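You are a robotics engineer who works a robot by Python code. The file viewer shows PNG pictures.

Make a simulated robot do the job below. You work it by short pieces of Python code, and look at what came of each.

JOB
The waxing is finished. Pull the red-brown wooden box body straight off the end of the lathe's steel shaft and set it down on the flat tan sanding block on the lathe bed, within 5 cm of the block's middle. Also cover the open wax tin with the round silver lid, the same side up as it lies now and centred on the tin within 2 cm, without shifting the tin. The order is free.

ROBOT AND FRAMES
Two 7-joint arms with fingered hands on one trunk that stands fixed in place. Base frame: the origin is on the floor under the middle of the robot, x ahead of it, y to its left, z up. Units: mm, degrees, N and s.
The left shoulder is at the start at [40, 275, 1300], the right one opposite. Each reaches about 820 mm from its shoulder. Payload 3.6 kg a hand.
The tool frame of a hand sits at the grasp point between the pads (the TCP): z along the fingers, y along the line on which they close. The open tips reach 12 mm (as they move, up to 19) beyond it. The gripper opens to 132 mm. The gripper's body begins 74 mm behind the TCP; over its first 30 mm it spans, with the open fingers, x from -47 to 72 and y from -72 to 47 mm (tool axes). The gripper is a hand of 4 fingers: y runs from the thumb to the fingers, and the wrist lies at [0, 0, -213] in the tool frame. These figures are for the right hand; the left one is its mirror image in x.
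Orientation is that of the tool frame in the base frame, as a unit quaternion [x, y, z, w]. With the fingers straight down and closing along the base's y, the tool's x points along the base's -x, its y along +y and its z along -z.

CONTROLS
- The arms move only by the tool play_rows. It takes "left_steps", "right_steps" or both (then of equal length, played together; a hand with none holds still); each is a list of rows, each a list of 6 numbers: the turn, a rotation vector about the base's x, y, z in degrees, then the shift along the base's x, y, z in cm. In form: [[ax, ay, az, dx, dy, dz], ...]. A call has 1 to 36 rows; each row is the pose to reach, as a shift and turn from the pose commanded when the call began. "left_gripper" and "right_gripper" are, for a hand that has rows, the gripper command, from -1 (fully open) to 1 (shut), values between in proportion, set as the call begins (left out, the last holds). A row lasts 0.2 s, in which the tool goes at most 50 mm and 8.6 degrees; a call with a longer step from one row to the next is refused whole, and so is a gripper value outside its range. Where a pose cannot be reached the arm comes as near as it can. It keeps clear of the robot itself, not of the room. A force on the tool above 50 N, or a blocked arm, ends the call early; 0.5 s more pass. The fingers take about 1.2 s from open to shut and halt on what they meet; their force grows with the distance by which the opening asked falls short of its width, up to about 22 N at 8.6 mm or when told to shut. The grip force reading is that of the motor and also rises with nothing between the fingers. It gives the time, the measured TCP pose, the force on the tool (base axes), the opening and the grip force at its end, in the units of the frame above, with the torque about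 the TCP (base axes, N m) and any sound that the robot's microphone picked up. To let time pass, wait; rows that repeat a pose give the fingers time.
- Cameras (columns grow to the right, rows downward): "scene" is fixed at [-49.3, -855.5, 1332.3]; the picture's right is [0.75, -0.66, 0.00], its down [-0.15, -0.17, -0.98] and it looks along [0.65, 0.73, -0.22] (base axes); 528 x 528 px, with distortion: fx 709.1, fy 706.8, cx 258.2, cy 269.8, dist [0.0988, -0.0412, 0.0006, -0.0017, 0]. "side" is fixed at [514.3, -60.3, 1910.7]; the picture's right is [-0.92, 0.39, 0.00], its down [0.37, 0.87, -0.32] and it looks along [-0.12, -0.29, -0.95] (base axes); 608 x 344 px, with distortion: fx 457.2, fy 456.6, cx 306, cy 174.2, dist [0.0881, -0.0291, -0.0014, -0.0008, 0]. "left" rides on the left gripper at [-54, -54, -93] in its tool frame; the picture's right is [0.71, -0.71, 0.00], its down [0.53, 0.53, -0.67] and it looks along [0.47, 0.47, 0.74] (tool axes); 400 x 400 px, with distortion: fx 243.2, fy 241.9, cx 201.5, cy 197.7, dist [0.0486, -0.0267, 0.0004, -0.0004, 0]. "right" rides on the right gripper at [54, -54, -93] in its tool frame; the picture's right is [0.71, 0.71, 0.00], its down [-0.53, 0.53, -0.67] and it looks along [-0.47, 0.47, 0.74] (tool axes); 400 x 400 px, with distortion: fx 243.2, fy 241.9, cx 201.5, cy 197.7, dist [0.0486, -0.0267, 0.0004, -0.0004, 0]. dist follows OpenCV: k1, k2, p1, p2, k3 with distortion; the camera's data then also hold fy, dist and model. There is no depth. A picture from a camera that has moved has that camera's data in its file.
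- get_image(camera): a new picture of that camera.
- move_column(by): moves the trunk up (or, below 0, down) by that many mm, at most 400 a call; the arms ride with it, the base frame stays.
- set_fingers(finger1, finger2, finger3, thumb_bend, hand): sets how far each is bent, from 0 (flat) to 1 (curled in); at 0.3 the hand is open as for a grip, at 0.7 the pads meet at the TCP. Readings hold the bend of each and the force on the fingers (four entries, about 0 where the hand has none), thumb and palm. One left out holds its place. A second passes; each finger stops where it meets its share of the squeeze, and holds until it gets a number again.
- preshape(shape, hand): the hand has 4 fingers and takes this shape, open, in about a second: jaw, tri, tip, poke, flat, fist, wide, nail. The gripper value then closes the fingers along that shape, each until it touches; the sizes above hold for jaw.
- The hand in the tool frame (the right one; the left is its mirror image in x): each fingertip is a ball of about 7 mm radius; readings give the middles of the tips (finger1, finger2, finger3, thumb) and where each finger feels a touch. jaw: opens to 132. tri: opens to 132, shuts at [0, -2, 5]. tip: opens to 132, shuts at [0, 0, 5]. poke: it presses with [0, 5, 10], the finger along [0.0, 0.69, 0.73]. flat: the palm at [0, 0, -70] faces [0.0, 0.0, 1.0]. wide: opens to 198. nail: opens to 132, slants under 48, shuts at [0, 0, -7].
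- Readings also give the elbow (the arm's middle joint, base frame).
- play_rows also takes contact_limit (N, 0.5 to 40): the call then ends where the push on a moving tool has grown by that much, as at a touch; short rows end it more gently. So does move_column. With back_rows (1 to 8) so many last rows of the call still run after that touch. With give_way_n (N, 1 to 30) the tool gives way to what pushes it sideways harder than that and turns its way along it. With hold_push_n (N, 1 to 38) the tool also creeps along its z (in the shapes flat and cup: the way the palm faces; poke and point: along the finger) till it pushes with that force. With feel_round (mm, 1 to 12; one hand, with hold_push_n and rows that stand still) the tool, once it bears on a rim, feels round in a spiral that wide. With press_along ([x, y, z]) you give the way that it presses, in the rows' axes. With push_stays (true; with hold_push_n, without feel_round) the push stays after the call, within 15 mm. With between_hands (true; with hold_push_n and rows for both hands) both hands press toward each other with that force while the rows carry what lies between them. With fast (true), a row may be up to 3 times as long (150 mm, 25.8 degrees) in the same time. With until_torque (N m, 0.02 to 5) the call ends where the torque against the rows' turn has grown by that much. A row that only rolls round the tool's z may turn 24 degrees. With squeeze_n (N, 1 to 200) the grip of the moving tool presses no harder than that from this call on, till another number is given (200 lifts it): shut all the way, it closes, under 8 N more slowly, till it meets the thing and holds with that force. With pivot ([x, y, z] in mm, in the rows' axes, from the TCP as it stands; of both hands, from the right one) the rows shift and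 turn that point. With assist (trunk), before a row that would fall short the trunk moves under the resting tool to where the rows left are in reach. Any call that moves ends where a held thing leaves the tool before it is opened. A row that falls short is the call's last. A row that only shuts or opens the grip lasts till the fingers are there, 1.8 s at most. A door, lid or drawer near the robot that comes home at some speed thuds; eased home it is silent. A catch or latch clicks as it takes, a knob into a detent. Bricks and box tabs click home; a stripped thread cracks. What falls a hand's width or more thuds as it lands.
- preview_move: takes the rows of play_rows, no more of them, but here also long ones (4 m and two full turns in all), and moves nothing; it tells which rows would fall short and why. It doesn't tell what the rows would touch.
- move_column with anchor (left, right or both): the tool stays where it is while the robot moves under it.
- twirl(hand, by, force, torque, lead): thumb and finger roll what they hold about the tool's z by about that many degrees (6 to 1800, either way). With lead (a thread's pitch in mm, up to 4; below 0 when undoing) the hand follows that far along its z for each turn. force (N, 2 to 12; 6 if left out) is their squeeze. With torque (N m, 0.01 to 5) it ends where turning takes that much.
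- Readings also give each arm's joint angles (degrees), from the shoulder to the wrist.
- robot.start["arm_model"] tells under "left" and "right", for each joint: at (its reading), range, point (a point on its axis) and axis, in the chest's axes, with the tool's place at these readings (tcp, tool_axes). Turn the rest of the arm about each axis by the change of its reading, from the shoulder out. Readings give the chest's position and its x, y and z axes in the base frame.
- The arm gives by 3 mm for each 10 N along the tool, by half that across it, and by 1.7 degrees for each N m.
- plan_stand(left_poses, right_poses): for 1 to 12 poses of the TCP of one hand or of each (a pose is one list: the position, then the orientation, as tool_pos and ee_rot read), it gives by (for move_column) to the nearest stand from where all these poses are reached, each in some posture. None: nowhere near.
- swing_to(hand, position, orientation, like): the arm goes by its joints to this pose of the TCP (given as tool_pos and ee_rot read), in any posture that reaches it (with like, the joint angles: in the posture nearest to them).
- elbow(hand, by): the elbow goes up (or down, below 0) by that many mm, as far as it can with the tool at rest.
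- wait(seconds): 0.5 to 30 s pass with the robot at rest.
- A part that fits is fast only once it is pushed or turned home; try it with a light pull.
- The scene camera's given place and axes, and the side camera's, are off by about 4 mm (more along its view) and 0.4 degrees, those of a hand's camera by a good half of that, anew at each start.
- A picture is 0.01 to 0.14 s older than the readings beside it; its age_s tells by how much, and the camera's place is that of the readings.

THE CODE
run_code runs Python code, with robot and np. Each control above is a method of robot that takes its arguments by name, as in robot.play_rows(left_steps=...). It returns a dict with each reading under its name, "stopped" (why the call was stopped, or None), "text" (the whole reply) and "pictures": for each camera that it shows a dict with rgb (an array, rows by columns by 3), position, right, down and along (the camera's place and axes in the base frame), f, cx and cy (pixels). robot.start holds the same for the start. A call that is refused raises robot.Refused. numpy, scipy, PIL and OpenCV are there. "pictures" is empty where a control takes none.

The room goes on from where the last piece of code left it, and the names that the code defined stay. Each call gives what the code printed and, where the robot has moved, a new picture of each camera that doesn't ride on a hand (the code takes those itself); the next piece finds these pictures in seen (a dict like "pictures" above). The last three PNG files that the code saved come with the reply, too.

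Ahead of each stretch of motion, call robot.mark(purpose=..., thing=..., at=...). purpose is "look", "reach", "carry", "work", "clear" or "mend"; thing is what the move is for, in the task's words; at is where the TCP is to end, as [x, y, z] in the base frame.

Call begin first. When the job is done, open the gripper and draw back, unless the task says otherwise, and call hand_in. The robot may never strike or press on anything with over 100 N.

Request:
begin()

```text
The code runs in /workdir/runs/start0.
t: 0.0
left_tool_pos: [352.1, -26.6, 1271.0]
left_ee_rot: [0.0, 1.0, 0.0, 0.001]
left_contact_force: [1.0, -1.3, -0.1]
left_wrist_torque: [0.02, -0.02, -0.01]
left_finger_gap: 131.8
left_grasp_force: 0.1
left_shape: jaw
left_bend: [0.3, 0.3, 0.3, 0.3]
left_finger forces: [0.0, 0.1, 0.0, 0.0, 0.0, 0.1]
left_fingertips: [[-73.1, -0.3, 5.4], [0.3, 73.1, 4.7], [72.5, -0.2, 5.1], [-0.1, -72.5, 4.2]]
left_joint angles: [110.0, 24.8, -62.8, 88.1, -68.9, 101.5, 0.8]
left_elbow: [331.7, 257.1, 1419.4]
right_tool_pos: [299.4, -340.8, 1275.9]
right_ee_rot: [0.002, 1.0, 0.001, -0.001]
right_contact_force: [0.4, -0.3, -0.8]
right_wrist_torque: [-0.01, -0.03, 0.01]
right_finger_gap: 131.9
right_grasp_force: 0.0
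right_shape: jaw
right_bend: [0.3, 0.3, 0.3, 0.3]
right_finger forces: [0.0, 0.0, 0.0, 0.0, 0.0, 0.1]
right_fingertips: [[71.8, 0.1, 4.6], [0.3, 72.7, 4.8], [-72.4, 0.0, 5.5], [-0.2, -72.9, 5.1]]
right_joint angles: [-8.1, 131.1, 32.5, 118.2, -44.7, 86.6, 129.7]
right_elbow: [63.5, -507.2, 1486.6]
trunk travel left (down, up): [-550.0, 126.0]
chest position: [2.1, -0.4, 1272.9]
chest axes: [[1.0, 0.0, -0.0048], [0.0, 1.0, 0.0], [0.0048, 0.0, 1.0]]
at 0 s; pictures: scene, side
```

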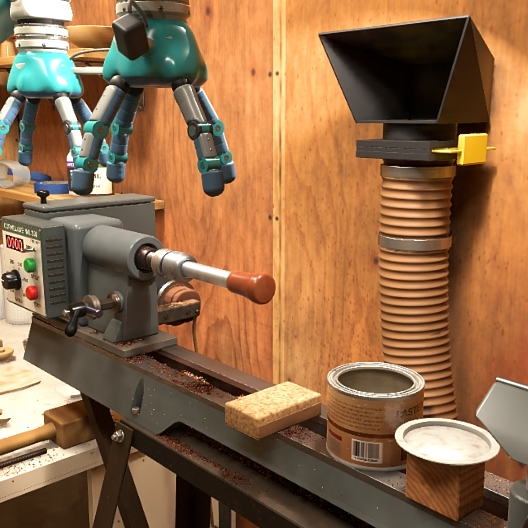

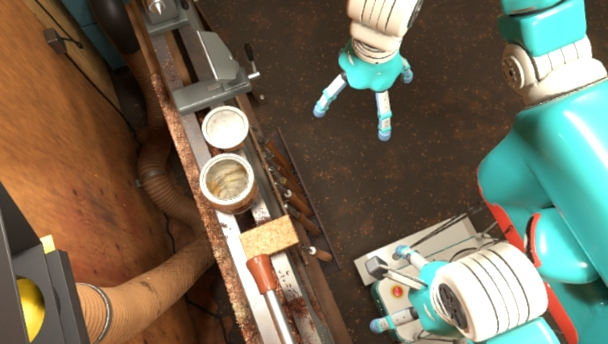

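```python
from PIL import Image
import cv2, json
S=robot.start
print(S.keys())
for k,v in S['pictures'].items():
    print(k,{a:b for a,b in v.items() if a!='rgb'})
print(S['arm_model'])
def save(p,name,scale=2,crop=None):
    im=p['rgb'] if isinstance(p,dict) else p
    if crop: im=im[crop[1]:crop[3],crop[0]:crop[2]]
    im=cv2.resize(np.ascontiguousarray(im),None,fx=scale,fy=scale,interpolation=cv2.INTER_CUBIC)
    Image.fromarray(im).save(name)
L0=robot.get_image(camera='left');R0=robot.get_image(camera='right')
print(L0.keys()); print(L0['text'])
for k,v in L0['pictures'].items():
    print(k,{a:b for a,b in v.items() if a!='rgb'})
save(L0['pictures']['left'],'l0.png');save(R0['pictures']['right'],'r0.png')
save(S['pictures']['scene'],'sc.png',2)
```

```text
dict_keys(['stopped', 'text', 't', 'left_tool_pos', 'left_ee_rot', 'left_contact_force', 'left_wrist_torque', 'left_finger_gap', 'left_grasp_force', 'left_shape', 'left_bend', 'left_finger forces', 'left_fingertips', 'left_joint angles', 'left_elbow', 'right_tool_pos', 'right_ee_rot', 'right_contact_force', 'right_wrist_torque', 'right_finger_gap', 'right_grasp_force', 'right_shape', 'right_bend', 'right_finger forces', 'right_fingertips', 'right_joint angles', 'right_elbow', 'trunk travel left (down, up)', 'chest position', 'chest axes', 'pictures', 'arm_model'])
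scene {'position': array([ -49.3, -855.5, 1332.3]), 'right': array([ 0.7491, -0.6625,  0.    ]), 'down': array([-0.1463, -0.1654, -0.9753]), 'along': array([ 0.6461,  0.7306, -0.2208]), 'f': 709.1, 'cx': 258.2, 'cy': 269.8, 'fy': 706.8, 'dist': array([ 0.0988, -0.0412,  0.0006, -0.0017,  0.    ]), 'model': 'radial', 'age_s': 0.03}
right {'position': array([ 246.2, -394.5, 1368.9]), 'right': array([-0.7062,  0.708 ,  0.0011]), 'down': array([0.5265, 0.5241, 0.6694]), 'along': array([ 0.4733,  0.4733, -0.7429]), 'f': 243.2, 'cx': 201.5, 'cy': 197.7, 'fy': 241.9, 'dist': array([ 0.0486, -0.0267,  0.0004, -0.0004,  0.    ]), 'model': 'radial', 'age_s': 0.033}
left {'position': array([ 407.6,  -80.5, 1364.2]), 'right': array([-7.080e-01, -7.062e-01,  5.000e-04]), 'down': array([-0.5251,  0.5268,  0.6684]), 'along': array([-0.4723,  0.4729, -0.7438]), 'f': 243.2, 'cx': 201.5, 'cy': 197.7, 'fy': 241.9, 'dist': array([ 0.0486, -0.0267,  0.0004, -0.0004,  0.    ]), 'model': 'radial', 'age_s': 0.049}
side {'position': array([ 514.3,  -60.3, 1910.7]), 'right': array([-0.9199,  0.3922,  0.    ]), 'down': array([ 0.3719,  0.8723, -0.3173]), 'along': array([-0.1244, -0.2919, -0.9483]), 'f': 457.2, 'cx': 306.0, 'cy': 174.2, 'fy': 456.6, 'dist': array([ 0.0881, -0.0291, -0.0014, -0.0008,  0.    ]), 'model': 'radial', 'age_s': 0.052}
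{'left': {'at': [110.04, 24.78, -62.82, 88.07, -68.87, 101.54, 0.82], 'range': [[-66.0, 170.0], [-23.0, 147.0], [-147.0, 147.0], [2.0, 144.0], [-164.0, 164.0], [-115.0, 115.0], [-172.0, 172.0]], 'point': [[19.1, 214.6, 1.5], [38.0, 274.7, 27.3], [125.1, 277.1, 61.4], [327.1, 254.1, 146.4], [352.9, 165.6, 175.3], [350.0, -26.3, 214.4], [350.3, -26.3, 159.4]], 'axis': [[0.0002, -0.9554, -0.2955], [-0.3433, -0.2776, 0.8973], [-0.931, -0.0258, -0.3642], [0.3622, -0.1917, -0.9122], [0.0149, 0.9797, -0.2], [0.9999, -0.0142, 0.0048], [-0.0048, 0.0001, 1.0]], 'slides': [False, False, False, False, False, False, False], 'tcp': [351.0, -26.3, 1.5], 'tool_axes': [[-1.0, -0.0002, -0.0048], [-0.0002, 1.0, -0.0001], [0.0048, -0.0001, -1.0]]}, 'right': {'at': [-8.06, 131.06, 32.54, 118.24, -44.7, 86.56, 129.69], 'range': [[-66.0, 170.0], [-23.0, 147.0], [-147.0, 147.0], [2.0, 144.0], [-164.0, 164.0], [-115.0, 115.0], [-172.0, 172.0]], 'point': [[19.1, -214.5, 1.5], [16.3, -282.5, 1.7], [21.6, -353.2, 62.8], [60.2, -508.9, 213.9], [145.0, -465.2, 229.6], [295.7, -340.6, 218.8], [296.0, -340.5, 163.8]], 'axis': [[-0.0002, -0.9553, 0.2956], [-0.9902, 0.0415, 0.1333], [0.0563, -0.7552, 0.6531], [-0.4249, 0.5738, 0.7002], [0.7693, 0.6365, -0.0548], [-0.6376, 0.7704, -0.0031], [0.006, 0.0009, -1.0]], 'slides': [False, False, False, False, False, False, False], 'tcp': [297.0, -340.4, 6.0], 'tool_axes': [[-1.0, 0.0013, -0.006], [0.0013, 1.0, 0.0009], [0.006, 0.0009, -1.0]]}}
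dict_keys(['stopped', 'text', 'taken', 'pictures'])
taken
left {'position': array([ 407.6,  -80.5, 1364.2]), 'right': array([-7.080e-01, -7.062e-01,  5.000e-04]), 'down': array([-0.5251,  0.5268,  0.6684]), 'along': array([-0.4723,  0.4729, -0.7438]), 'f': 243.2, 'cx': 201.5, 'cy': 197.7, 'fy': 241.9, 'dist': array([ 0.0486, -0.0267,  0.0004, -0.0004,  0.    ]), 'model': 'radial', 'age_s': 0.049}
at 0 s; pictures: l0.png, r0.png, sc.png
```

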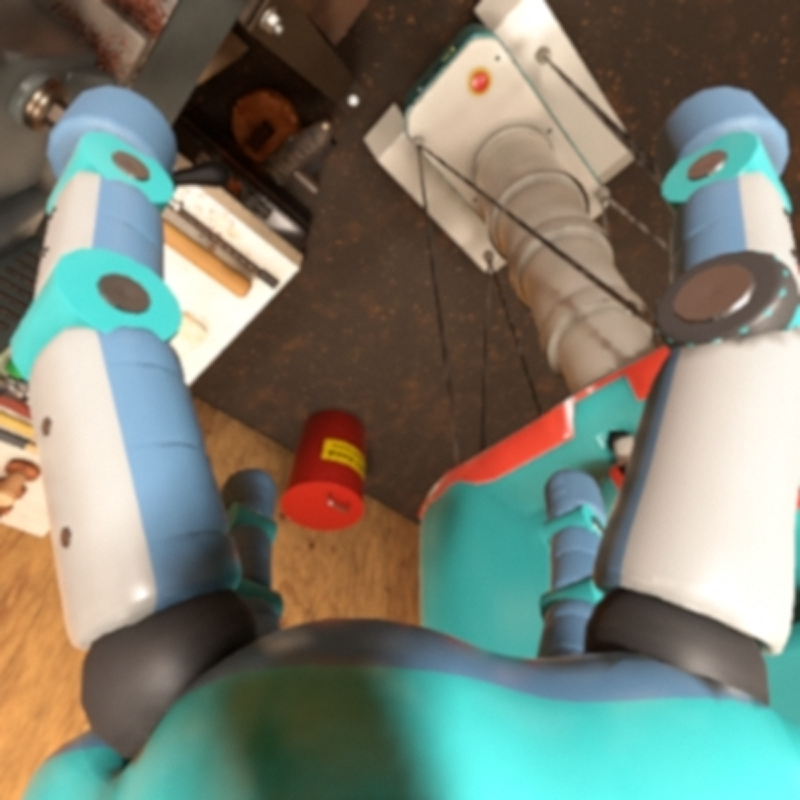

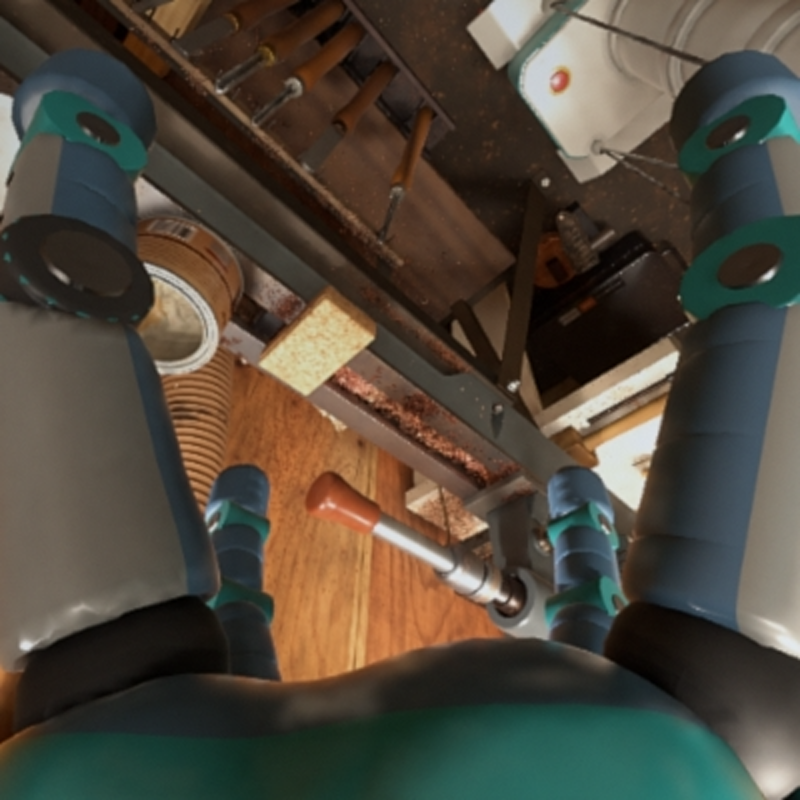

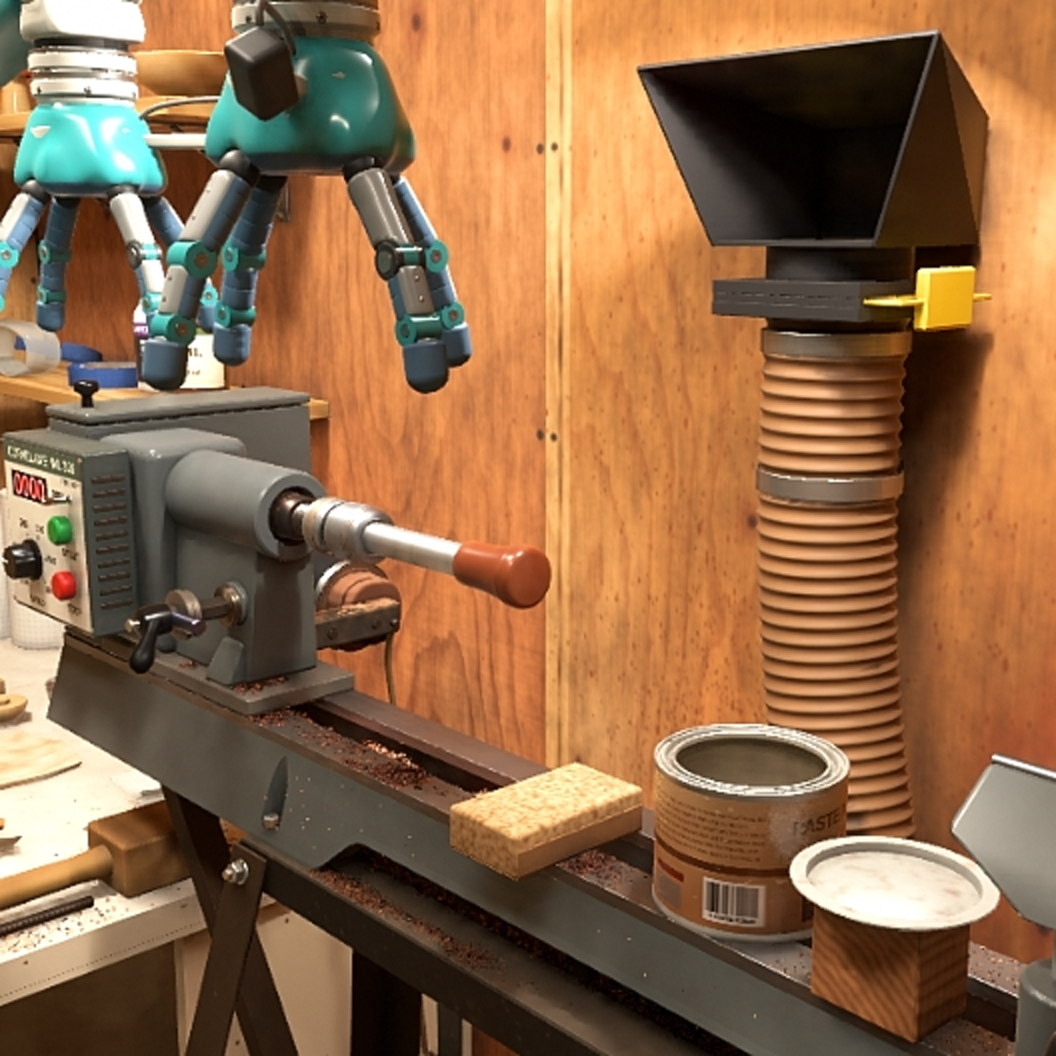

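```python
def gridsave(p,name,crop,scale=6,step=10):
    im=p['rgb'][crop[1]:crop[3],crop[0]:crop[2]]
    im=cv2.resize(np.ascontiguousarray(im),None,fx=scale,fy=scale,interpolation=cv2.INTER_CUBIC)
    im=im.copy()
    for u in range((crop[0]//step+1)*step,crop[2],step):
        x=int((u-crop[0]+0.5)*scale)
        cv2.line(im,(x,0),(x,8),(0,255,0),1)
        if u%(2*step)==0: cv2.putText(im,str(u),(x-12,20),0,0.4,(0,255,0),1)
    for v in range((crop[1]//step+1)*step,crop[3],step):
        y=int((v-crop[1]+0.5)*scale)
        cv2.line(im,(0,y),(8,y),(0,255,0),1)
        if v%(2*step)==0: cv2.putText(im,str(v),(10,y+4),0,0.4,(0,255,0),1)
    Image.fromarray(im).save(name)
P0=S['pictures']
gridsave(P0['scene'],'a.png',(120,220,340,450),5)
gridsave(P0['scene'],'b.png',(310,340,528,528),5)
gridsave(P0['side'],'c.png',(160,80,330,344),5)
```

```text
at 0 s; pictures: a.png, b.png, c.png
```

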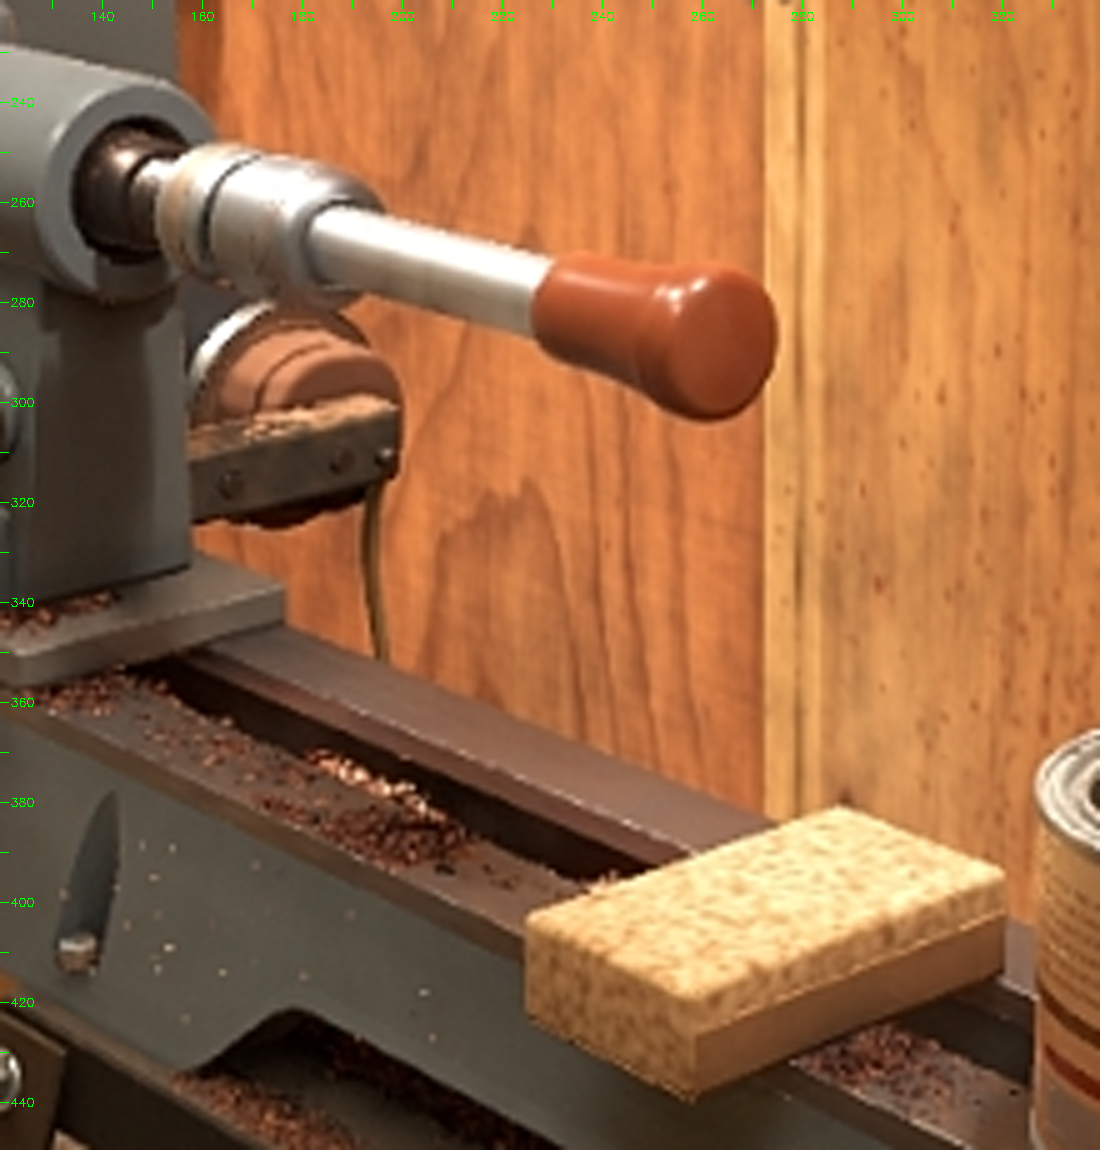

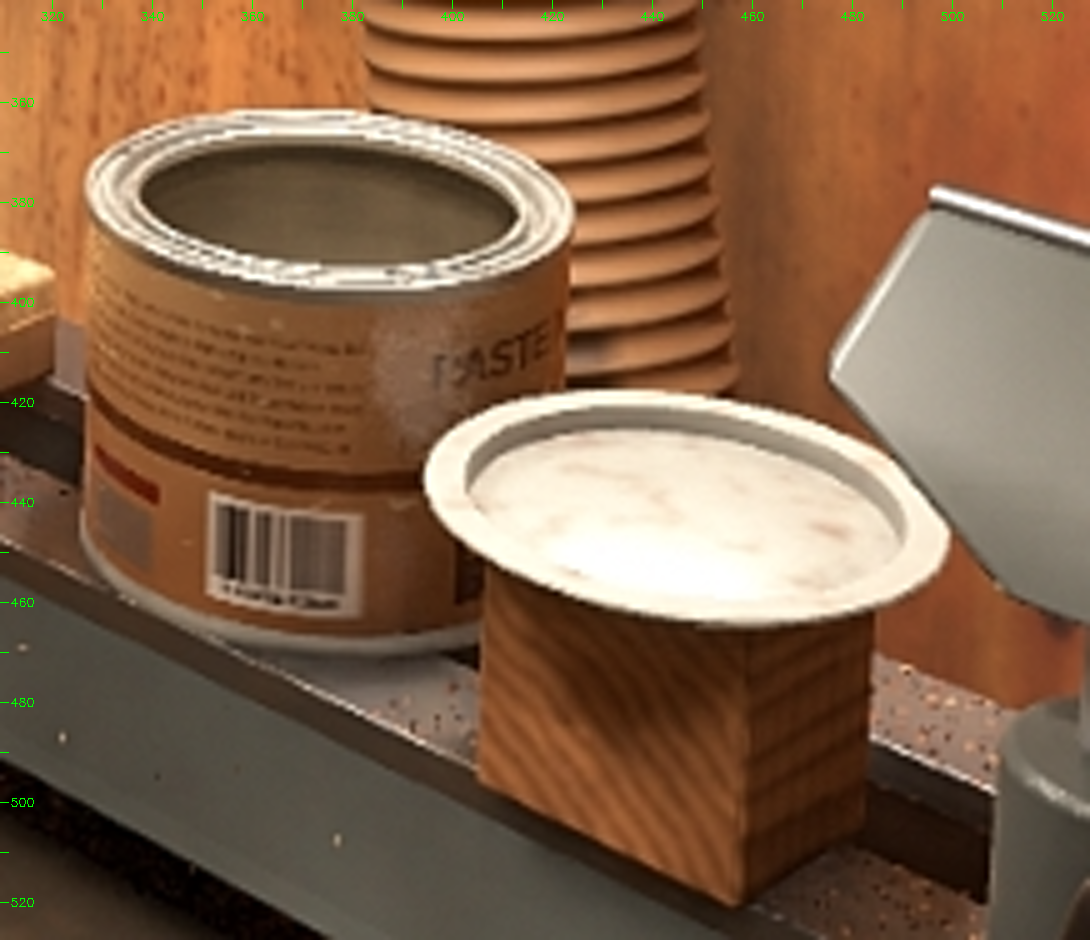

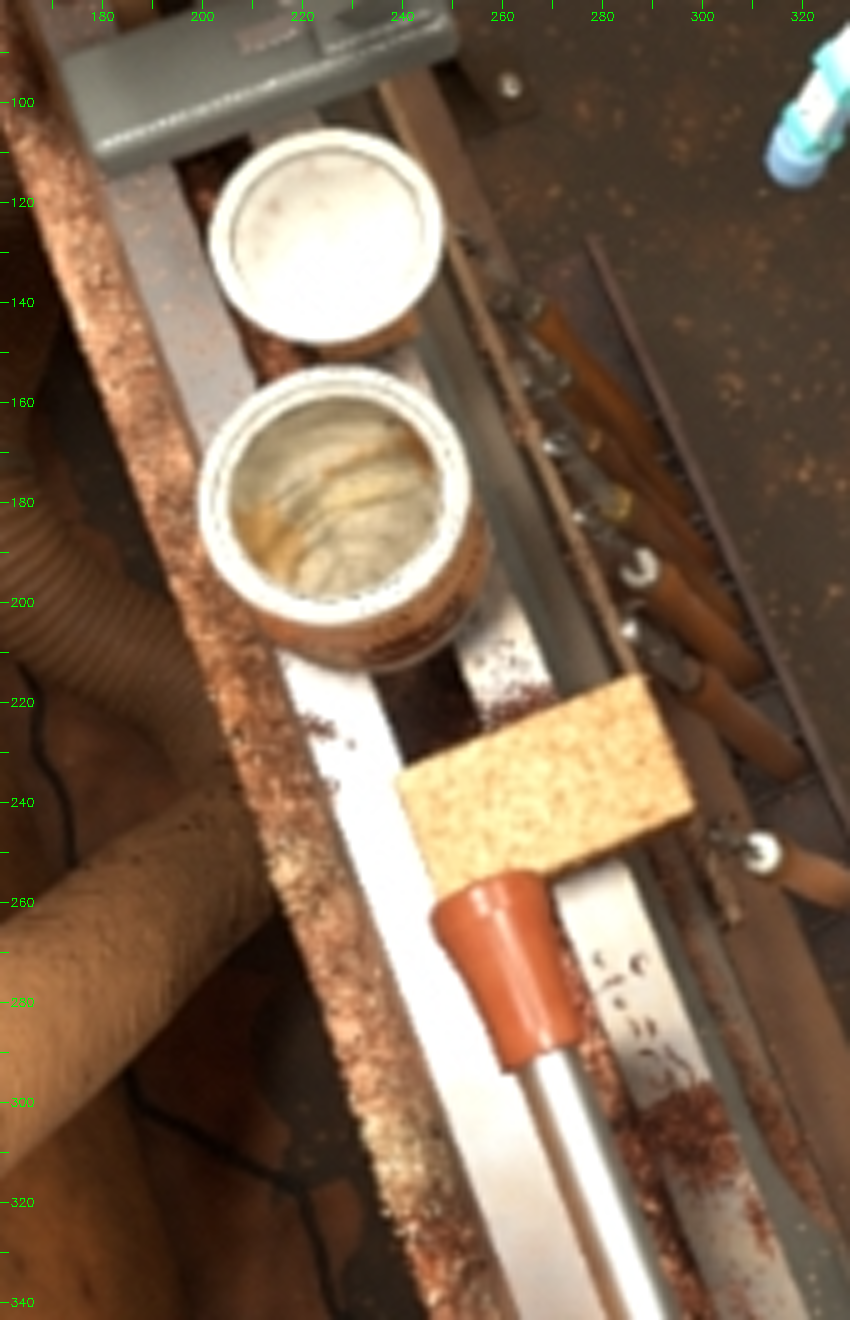

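```python
from scipy.optimize import least_squares
from scipy.spatial.transform import Rotation as Rot
np.set_printoptions(precision=1,suppress=True)
def K(p): return np.array([[p['f'],0,p['cx']],[0,p['fy'],p['cy']],[0,0,1.]])
def Rc(p):
    M=np.array([p['right'],p['down'],p['along']],float)
    u,s,vt=np.linalg.svd(M); return u@vt
def ray(p,uv):
    n=cv2.undistortPoints(np.array(uv,float).reshape(-1,1,2),K(p),np.array(p['dist'],float)).reshape(-1,2)
    d=np.c_[n,np.ones(len(n))]@Rc(p); d/=np.linalg.norm(d,axis=1)[:,None]
    return d if len(d)>1 else d[0]
def proj(p,X):
    X=np.array(X,float).reshape(-1,3); c=(X-p['position'])@Rc(p).T
    uv,_=cv2.projectPoints(c,np.zeros(3),np.zeros(3),K(p),np.array(p['dist'],float)); uv=uv.reshape(-1,2)
    return uv if len(uv)>1 else uv[0]
def tri(*obs):
    A=np.zeros((3,3));b=np.zeros(3)
    for p,uv in obs:
        d=ray(p,uv);M=np.eye(3)-np.outer(d,d);A+=M;b+=M@p['position']
    X=np.linalg.solve(A,b)
    return X,[np.round(proj(p,X)-uv,1) for p,uv in obs]
def onz(p,uv,z):
    d=ray(p,uv); d2=np.atleast_2d(d); r=p['position']+d2*((z-p['position'][2])/d2[:,2])[:,None]
    return r if len(r)>1 else r[0]
sc,sd,rh=P0['scene'],P0['side'],R0['pictures']['right']
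def A_(x,y): return (120+x/5-.5,220+y/5-.5)
def B_(x,y): return (310+x/5-.5,340+y/5-.5)
def C_(x,y): return (160+x/5-.5,80+y/5-.5)
print('block near -y',tri((sc,A_(692,998)),(sd,C_(642,674))))
print('block near +y',tri((sc,A_(526,915)),(sd,C_(695,808))))
print('block far -y',tri((sc,A_(1005,873)),(sd,C_(397,775))))
print('tin',tri((sc,B_(330,200)),(sd,C_(335,495))))
print('lid',tri((sc,B_(687,507)),(sd,C_(327,236))))
print('box end',tri((sc,A_(722,345)),(sd,C_(487,893))))
print('box start',tri((sc,A_(565,303)),(sd,C_(543,1050))))
gridsave(rh,'a.png',(40,90,290,330),5)
```

```text
block near -y (array([ 460.7, -279.8,  979.8]), [array([ 0.8, -0.1]), array([0.4, 0.1])])
block near +y (array([ 461.5, -218.8,  980.5]), [array([ 1.5, -0.1]), array([0.9, 0.2])])
block far -y (array([ 568.3, -278.9,  981. ]), [array([ 1.6, -0.3]), array([0.9, 0.3])])
tin (array([ 548.1, -381.6, 1036.6]), [array([ 2. , -0.5]), array([1.1, 0.5])])
lid (array([ 512.5, -498.8, 1018.1]), [array([ 2.1, -0.6]), array([0.9, 0.5])])
box end (array([ 545.9, -197.6, 1107. ]), [array([ 2. , -0.3]), array([1.5, 0.5])])
box start (array([ 545.1, -139. , 1107.9]), [array([ 3.9, -0.4]), array([3. , 0.8])])
at 0 s; pictures: a.png
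```

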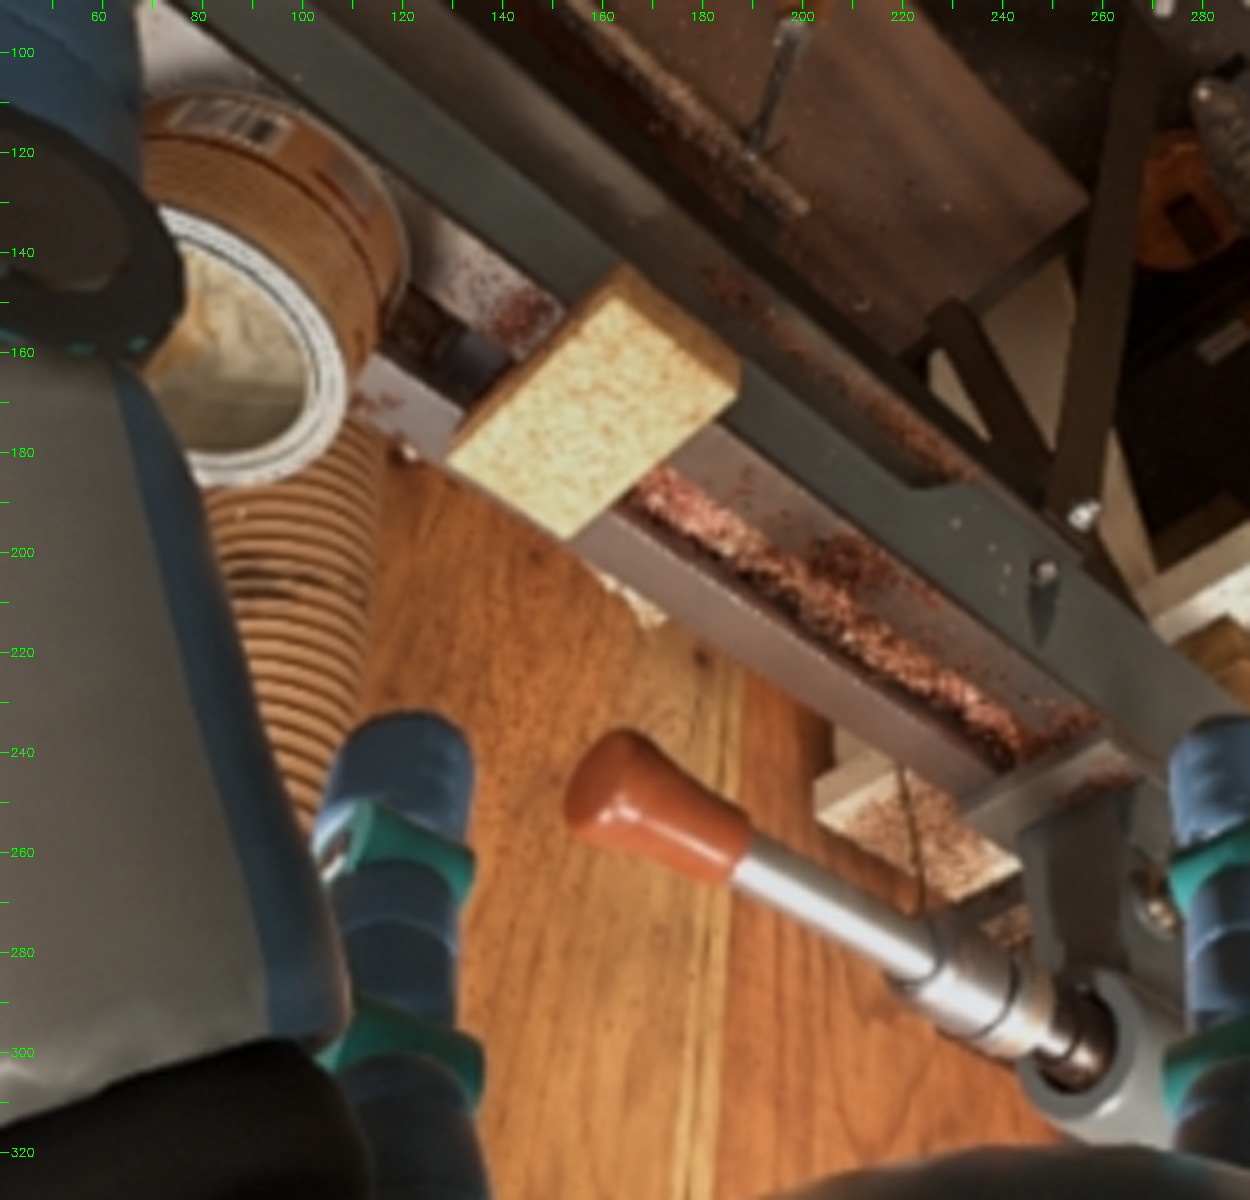

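```python
def tips(r,h):
    R=Rot.from_quat(r[h+'_ee_rot']); return np.array(r[h+'_tool_pos'])+R.apply(np.array(r[h+'_fingertips']))
def overlay(p,name,crop,pts=(),curves=(),scale=6):
    gridsave(p,name,crop,scale)
    im=np.array(Image.open(name))
    f=lambda uv:((np.atleast_2d(uv)-np.array(crop[:2])+0.5)*scale)
    for X in pts:
        for q in f(proj(p,X)): cv2.drawMarker(im,(int(q[0]),int(q[1])),(255,0,255),cv2.MARKER_CROSS,10,1)
    for C in curves:
        cv2.polylines(im,[(f(proj(p,C))*16).astype(np.int32)],False,(0,255,0),1,cv2.LINE_AA,4)
    Image.fromarray(im).save(name)
def ball(p,X,r):
    d=X-p['position'];d/=np.linalg.norm(d);a=np.cross(d,[0,0,1.]);a/=np.linalg.norm(a);b=np.cross(d,a)
    t=np.linspace(0,2*np.pi,40);return X+r*(np.outer(np.cos(t),a)+np.outer(np.sin(t),b))
T=np.r_[tips(S,'right'),tips(S,'left')]
print(T)
overlay(sc,'a.png',(0,110,250,210),[T],[ball(sc,X,7) for X in T],5)
overlay(sd,'b.png',(300,40,450,344),[T],[ball(sd,X,7) for X in T],4)
overlay(rh,'c.png',(0,0,400,300),[T[:4]],[ball(rh,X,7) for X in T[:4]],3)
```

```text
[[ 227.6 -340.4 1271.4]
 [ 299.4 -268.1 1271.2]
 [ 371.8 -341.1 1270.3]
 [ 299.3 -413.7 1270.7]
 [ 425.2  -26.9 1265.7]
 [ 351.8   46.5 1266.3]
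 [ 279.6  -26.8 1265.8]
 [ 352.2  -99.1 1266.8]]
at 0 s; pictures: a.png, b.png, c.png
```

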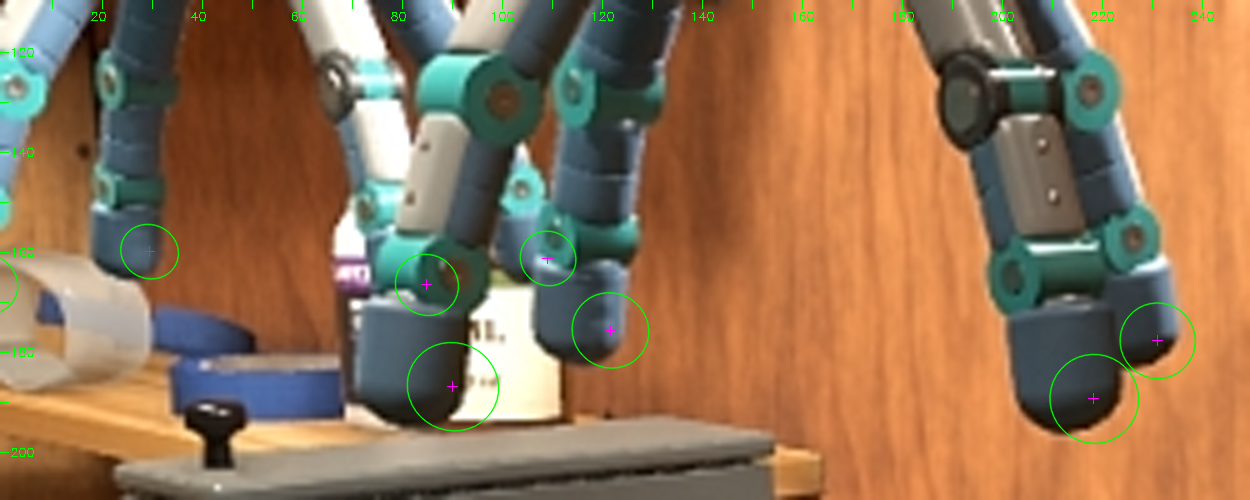

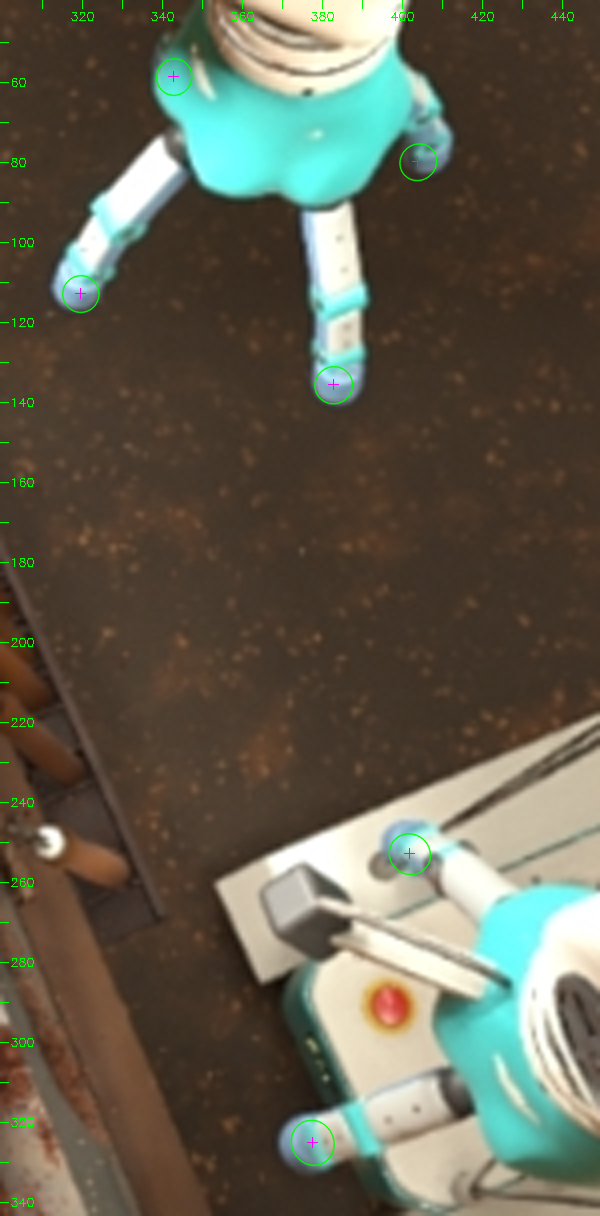

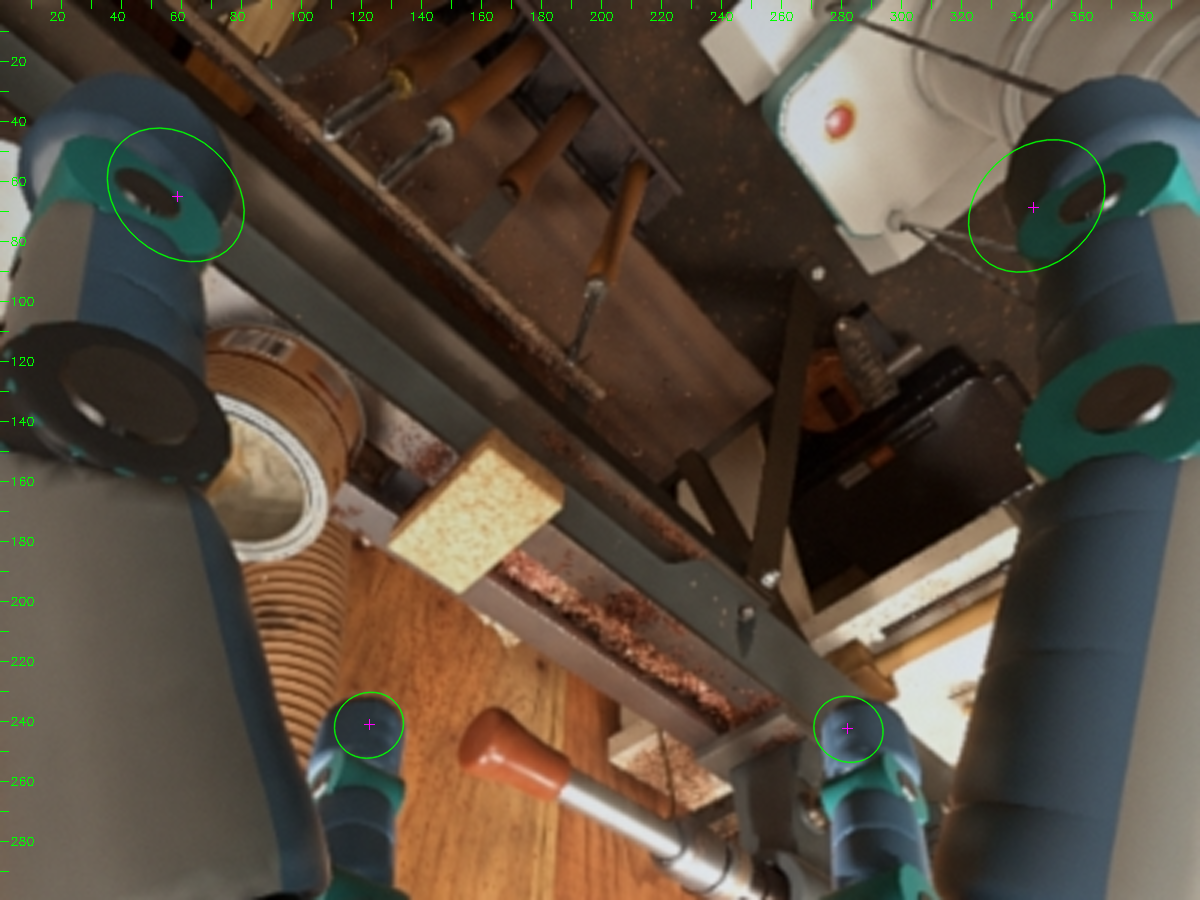

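```python
def D_(x,y): return (40+x/5-.5,90+y/5-.5)
def adj(p,v):
    q=dict(p); M=Rot.from_rotvec(np.radians(v[3:6])).as_matrix()@Rc(p).T
    q['position']=p['position']+v[:3]; q['right'],q['down'],q['along']=M.T; return q
def circ(c,r,n=90,ax='z'):
    t=np.linspace(0,2*np.pi,n)
    if ax=='z': return np.array(c)+r*np.c_[np.cos(t),np.sin(t),0*t]
    return np.array(c)+r*np.c_[np.cos(t),0*t,np.sin(t)]
def dcurve(p,C,uvs):
    q=proj(p,C); cen=q.mean(0); out=[]
    a=q[:-1];b=q[1:];ab=b-a
    for u in uvs:
        u=np.array(u);t=np.clip(((u-a)*ab).sum(1)/(ab*ab).sum(1),0,1);n=a+ab*t[:,None];d=np.linalg.norm(n-u,axis=1);i=d.argmin()
        out.append(d[i]*np.sign((u-n[i])@(n[i]-cen)))
    return np.array(out)
feat=[ {'sc':A_(692,1000),'sd':C_(642,673),'rh':D_(617,293)},
       {'sc':A_(524,916),'sd':C_(696,808),'rh':D_(738,392)},
       {'sc':A_(1007,873),'sd':C_(396,775),'rh':D_(445,461)},
       {'sc':A_(843,804),'rh':D_(567,541)},
       {'sd':C_(762,851),'rh':(198.0,96.0)},
       {'sd':C_(638,567),'rh':(146.3,43.0)},
       {'sd':(396.7,290.7),'rh':(279.5,39.5)},
       {'sc':A_(77,947),'rh':D_(1044,570)},
       {'sc':(117.5,435.5),'rh':D_(1084,514)}]
rims={'tin':{'sc':[B_(85,187),B_(576,215),B_(310,109),B_(450,129),B_(170,125),B_(350,288),B_(200,266),B_(500,271)],
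             'sd':[C_(198,503),C_(472,490),C_(338,366),C_(330,625),C_(240,407),C_(432,402),C_(430,587),C_(237,590)],
             'rh':[D_(347,385),D_(225,488),D_(160,205),D_(285,277),D_(310,457)]},
      'lid':{'sc':[B_(424,478),B_(951,535),B_(630,389),B_(745,625),B_(800,418),B_(550,585),B_(480,412),B_(890,600)],
             'sd':[C_(209,243),C_(445,230),C_(330,128),C_(322,345),C_(247,161),C_(410,157),C_(408,313),C_(243,315)]}}
Tr=tips(S,'right');Tl=tips(S,'left')
def outw(r,h,i):
    v=tips(r,h)[i]-np.array(r[h+'_tool_pos']);v[2]=0;return v/np.linalg.norm(v)
tipobs=[('sc','right',0,(82.0,194.3-11.3)),('sc','right',1,(115.5,182.5-9.4)),('sc','right',3,(212.5,196.1-11)),('sc','right',2,(225.7,182.9-9.4)),('sc','left',1,(24.5,164.9-7)),
        ('sd','right',2,(300+76/4-.5,40+286/4-.5)),('sd','right',1,(300+337/4-.5,40+381/4-.5)),('sd','right',0,(300+429/4-.5,40+151/4-.5)),('sd','left',3,(300+409/4-.5,40+847/4-.5)),('sd','left',0,(300+306/4-.5,40+1143/4-.5))]
base={'sc':sc,'sd':sd,'rh':rh}
X0=[tri(*[(base[k],v) for k,v in f.items()])[0] for f in feat]
def unpack(x):
    cams={k:adj(base[k],x[6*i:6*i+6]) for i,k in enumerate(base)}
    return cams,x[18:22],x[22:26],x[26:28],x[28:].reshape(-1,3)
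def res(x):
    cams,tin,lid,o,X=unpack(x); r=[]
    r+=list(x[:18]/np.array([3,3,3,.3,.3,.3]*2+[1.5,1.5,1.5,.2,.2,.2]))
    for f,Xi in zip(feat,X):
        for k,v in f.items(): r+=list((proj(cams[k],Xi)-v)/0.6)
    for nm,c in (('tin',tin),('lid',lid)):
        for k,v in rims[nm].items(): r+=list(dcurve(cams[k],circ(c[:3],c[3]),v)/0.6)
    for k,h,i,uv in tipobs:
        r+=list((proj(cams[k],tips(S,h)[i]+outw(S,h,i)*o[0]+[0,0,o[1]])-uv)/0.8)
    r+=[(o[0]-2)/1.5,(o[1]-2)/1.0]
    return np.array(r)
x0=np.r_[np.zeros(18),548,-381,1036,55,512,-498,1018,51,2,2,np.ravel(X0)]
sol=least_squares(res,x0,loss='soft_l1')
cams,tin,lid,o,X=unpack(sol.x)
np.set_printoptions(precision=2)
print(sol.x[:18].reshape(3,6));print(tin,lid,o);print(X);print(np.round(sol.fun,1))
overlay(cams['sc'],'a.png',(310,340,528,528),[],[circ(tin[:3],tin[3]),circ(lid[:3],lid[3])],5)
overlay(cams['sd'],'b.png',(160,80,330,344),[X[:4]],[circ(tin[:3],tin[3]),circ(lid[:3],lid[3])],5)
```

```text
[[ 0.91 -5.98 -0.23  0.2   0.31 -0.12]
 [-0.27 -0.43 -1.95  0.12 -0.03  0.16]
 [ 0.52  0.88 -0.58 -0.04 -0.29  0.1 ]]
[ 550.46 -382.68 1033.9    54.26] [ 514.94 -499.61 1014.71   49.37] [1.64 2.5 ]
[[ 462.94 -280.46  975.72]
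 [ 463.1  -218.93  976.99]
 [ 571.76 -279.82  976.68]
 [ 573.99 -217.48  976.16]
 [ 424.16 -232.06  692.89]
 [ 424.98 -402.75  690.96]
 [ 168.11  -47.29  230.05]
 [ 480.77   20.1   886.2 ]
 [ 458.22   36.2   844.6 ]]
[ 0.3 -2.  -0.1  0.7  1.  -0.4 -0.1 -0.1 -0.7  0.4 -0.1  0.5  0.3  0.6
 -0.4 -0.2 -1.5  0.5 -1.3  0.1 -0.9 -0.1 -0.9  0.1 -0.3  0.2 -0.1 -0.2
 -0.2  0.4 -0.  -0.2 -0.7 -0.1  0.6 -0.5 -0.1  0.  -0.1  0.1 -0.1 -0.
  0.1 -0.   0.4  0.2 -0.4  0.   0.9 -0.  -0.9  0.1  0.2  0.   0.4 -0.
  0.   0.   0.1 -0.   0.2 -0.1  0.  -0.3 -0.8 -0.1 -0.1 -0.5  0.1  0.3
  0.4  0.2  0.2 -0.3  1.1 -0.1 -0.   1.1  0.6 -0.9 -1.3 -0.7 -0.4  0.1
  0.9 -0.3 -0.5 -0.1 -0.6  0.4  0.3  0.8  0.6  0.4  0.3  0.7  0.1  0.1
  0.5 -0.5 -1.   0.5 -0.1  0.8  0.2  0.2  0.3  0.7  0.4  0.4  0.3 -0.9
  0.5  0.2 -0.3  0.8 -0.2 -0.2  0.5]
at 0 s; pictures: a.png, b.png
```

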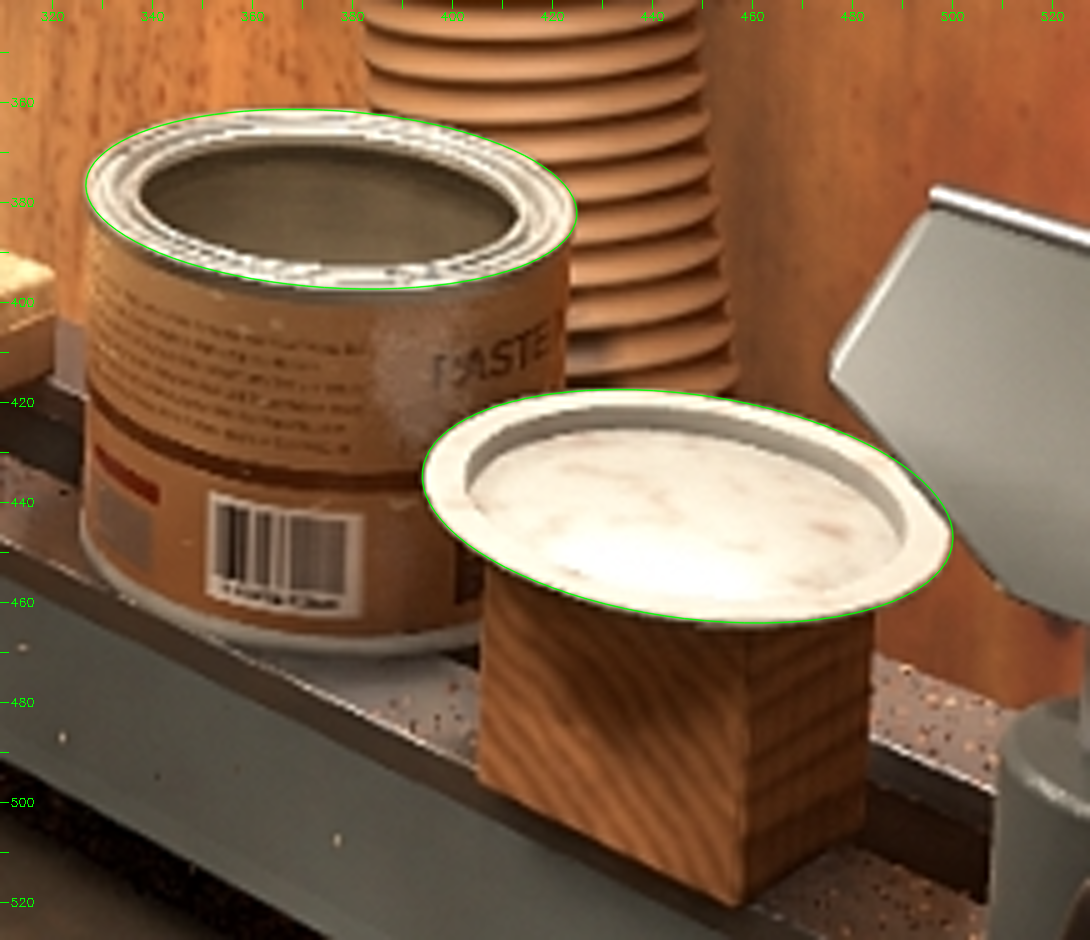

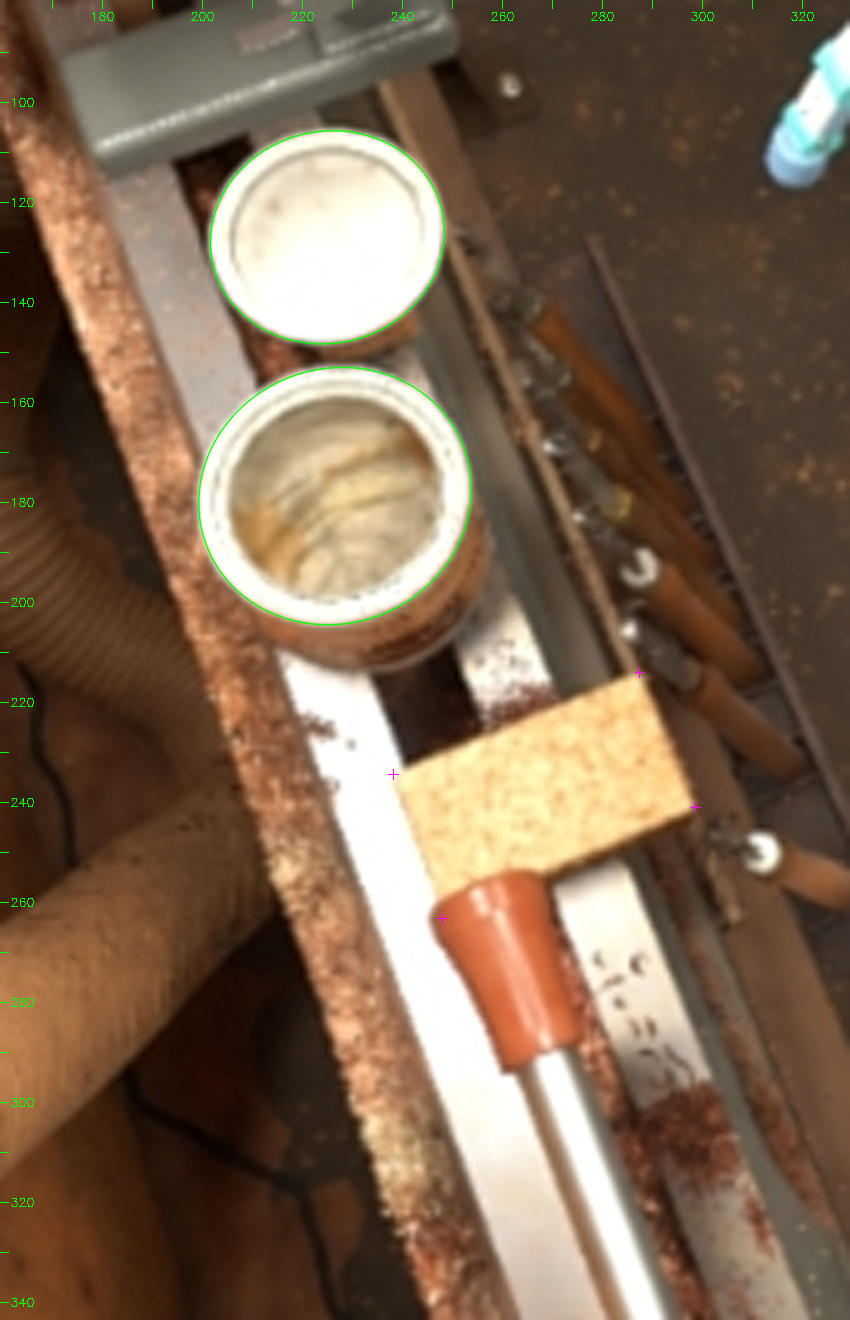

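```python
SC,SD,RH=cams['sc'],cams['sd'],cams['rh']
def linedist(p,uv,a,d):
    r=ray(p,uv);n=np.cross(r,d);n/=np.linalg.norm(n)
    # distance, and axial coordinate of the closest point
    w=p['position']-a;A=np.array([[r@r,-r@d],[r@d,-d@d]]);t=np.linalg.solve(A,[-w@r,-w@d])
    return abs(w@n),t[1]
shaft=[(SC,A_(370,211)),(SC,A_(540,255)),(SC,A_(370,294)),(SC,A_(520,334)),
       (SD,C_(519,1080)),(SD,C_(577,1050)),(SD,C_(615,1315)),(SD,C_(677,1300)),
       (RH,D_(755,833)),(RH,D_(738,887)),(RH,D_(915,918)),(RH,D_(885,970))]
def ax(x):
    d=np.array([x[2],1,x[3]]);return np.array([x[0],-170,x[1]]),d/np.linalg.norm(d)
s=least_squares(lambda x:np.r_[[linedist(p,u,*ax(x))[0]-x[4] for p,u in shaft],x[3]*100],[546,1105,0,0,10])
print(s.x,s.x[2:4]*57.3,s.fun)
a,d=ax(s.x)
for nm,p,f,L in [('sc',SC,A_,[(575,252),(620,258),(660,263),(715,260),(550,357),(590,368),(630,385),(690,418)]),
               ('sd',SD,C_,[(500,1062),(485,1025),(462,980),(440,945),(432,918),(582,1035),(570,990),(556,940),(545,890)]),
               ('rh',RH,D_,[(748,820),(700,790),(660,755),(635,731),(718,884),(660,857),(620,843),(575,826)])]:
    print(nm,[tuple(np.round(linedist(p,f(*u),a,d),1).tolist()) for u in L])
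print('end face',linedist(SC,A_(724,347),a,d))
print('tin inner',[np.linalg.norm(onz(SC,B_(*u),tin[2])[:2]-tin[:2]) for u in [(139,195),(520,215)]])
print('lid inner',[np.linalg.norm(onz(SC,B_(*u),lid[2])[:2]-lid[:2]) for u in [(466,480),(907,525)]])
print('wood block bottom',[onz(SC,B_(*u),952) for u in [(478,775),(740,907),(865,828)]])
gridsave(sd,'b.png',(130,0,290,130),6)
overlay(SC,'a.png',(310,340,528,528),[],[circ(lid[:3]-[0,0,5],41.5),circ(lid[:3],41.5),circ([tin[0],tin[1],954],54),circ(tin[:3],42)],5)
```

```text
[ 550.55 1104.07   -0.02    0.     11.04] [-0.92  0.18] [-0.23 -0.58  1.53  1.06 -0.35 -0.09 -1.53 -0.25 -1.58  0.06 -0.35  2.3
  0.32]
sc [(13.6, 38.2), (15.0, 20.0), (16.2, 4.3), (20.4, -15.9), (16.0, 36.9), (15.9, 20.2), (17.3, 3.3), (21.3, -22.1)]
sd [(14.4, 26.6), (14.5, 13.2), (16.2, -3.9), (18.8, -18.0), (18.0, -27.7), (14.4, 29.6), (16.4, 14.1), (18.4, -3.5), (21.4, -20.9)]
rh [(12.4, 36.9), (13.5, 12.0), (17.5, -10.0), (20.6, -23.7), (13.5, 38.1), (14.4, 10.4), (16.3, -7.0), (18.1, -25.9)]
end face (np.float64(1.0986248628500674), np.float64(-26.79671961393284))
tin inner [np.float64(42.54978496740424), np.float64(42.394749047901705)]
lid inner [np.float64(40.86096224211561), np.float64(41.31553709684119)]
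wood block bottom [array([ 491.75, -471.19,  952.  ]), array([ 490.98, -531.24,  952.  ]), array([ 532.61, -531.86,  952.  ])]
at 0 s; pictures: b.png, a.png
```

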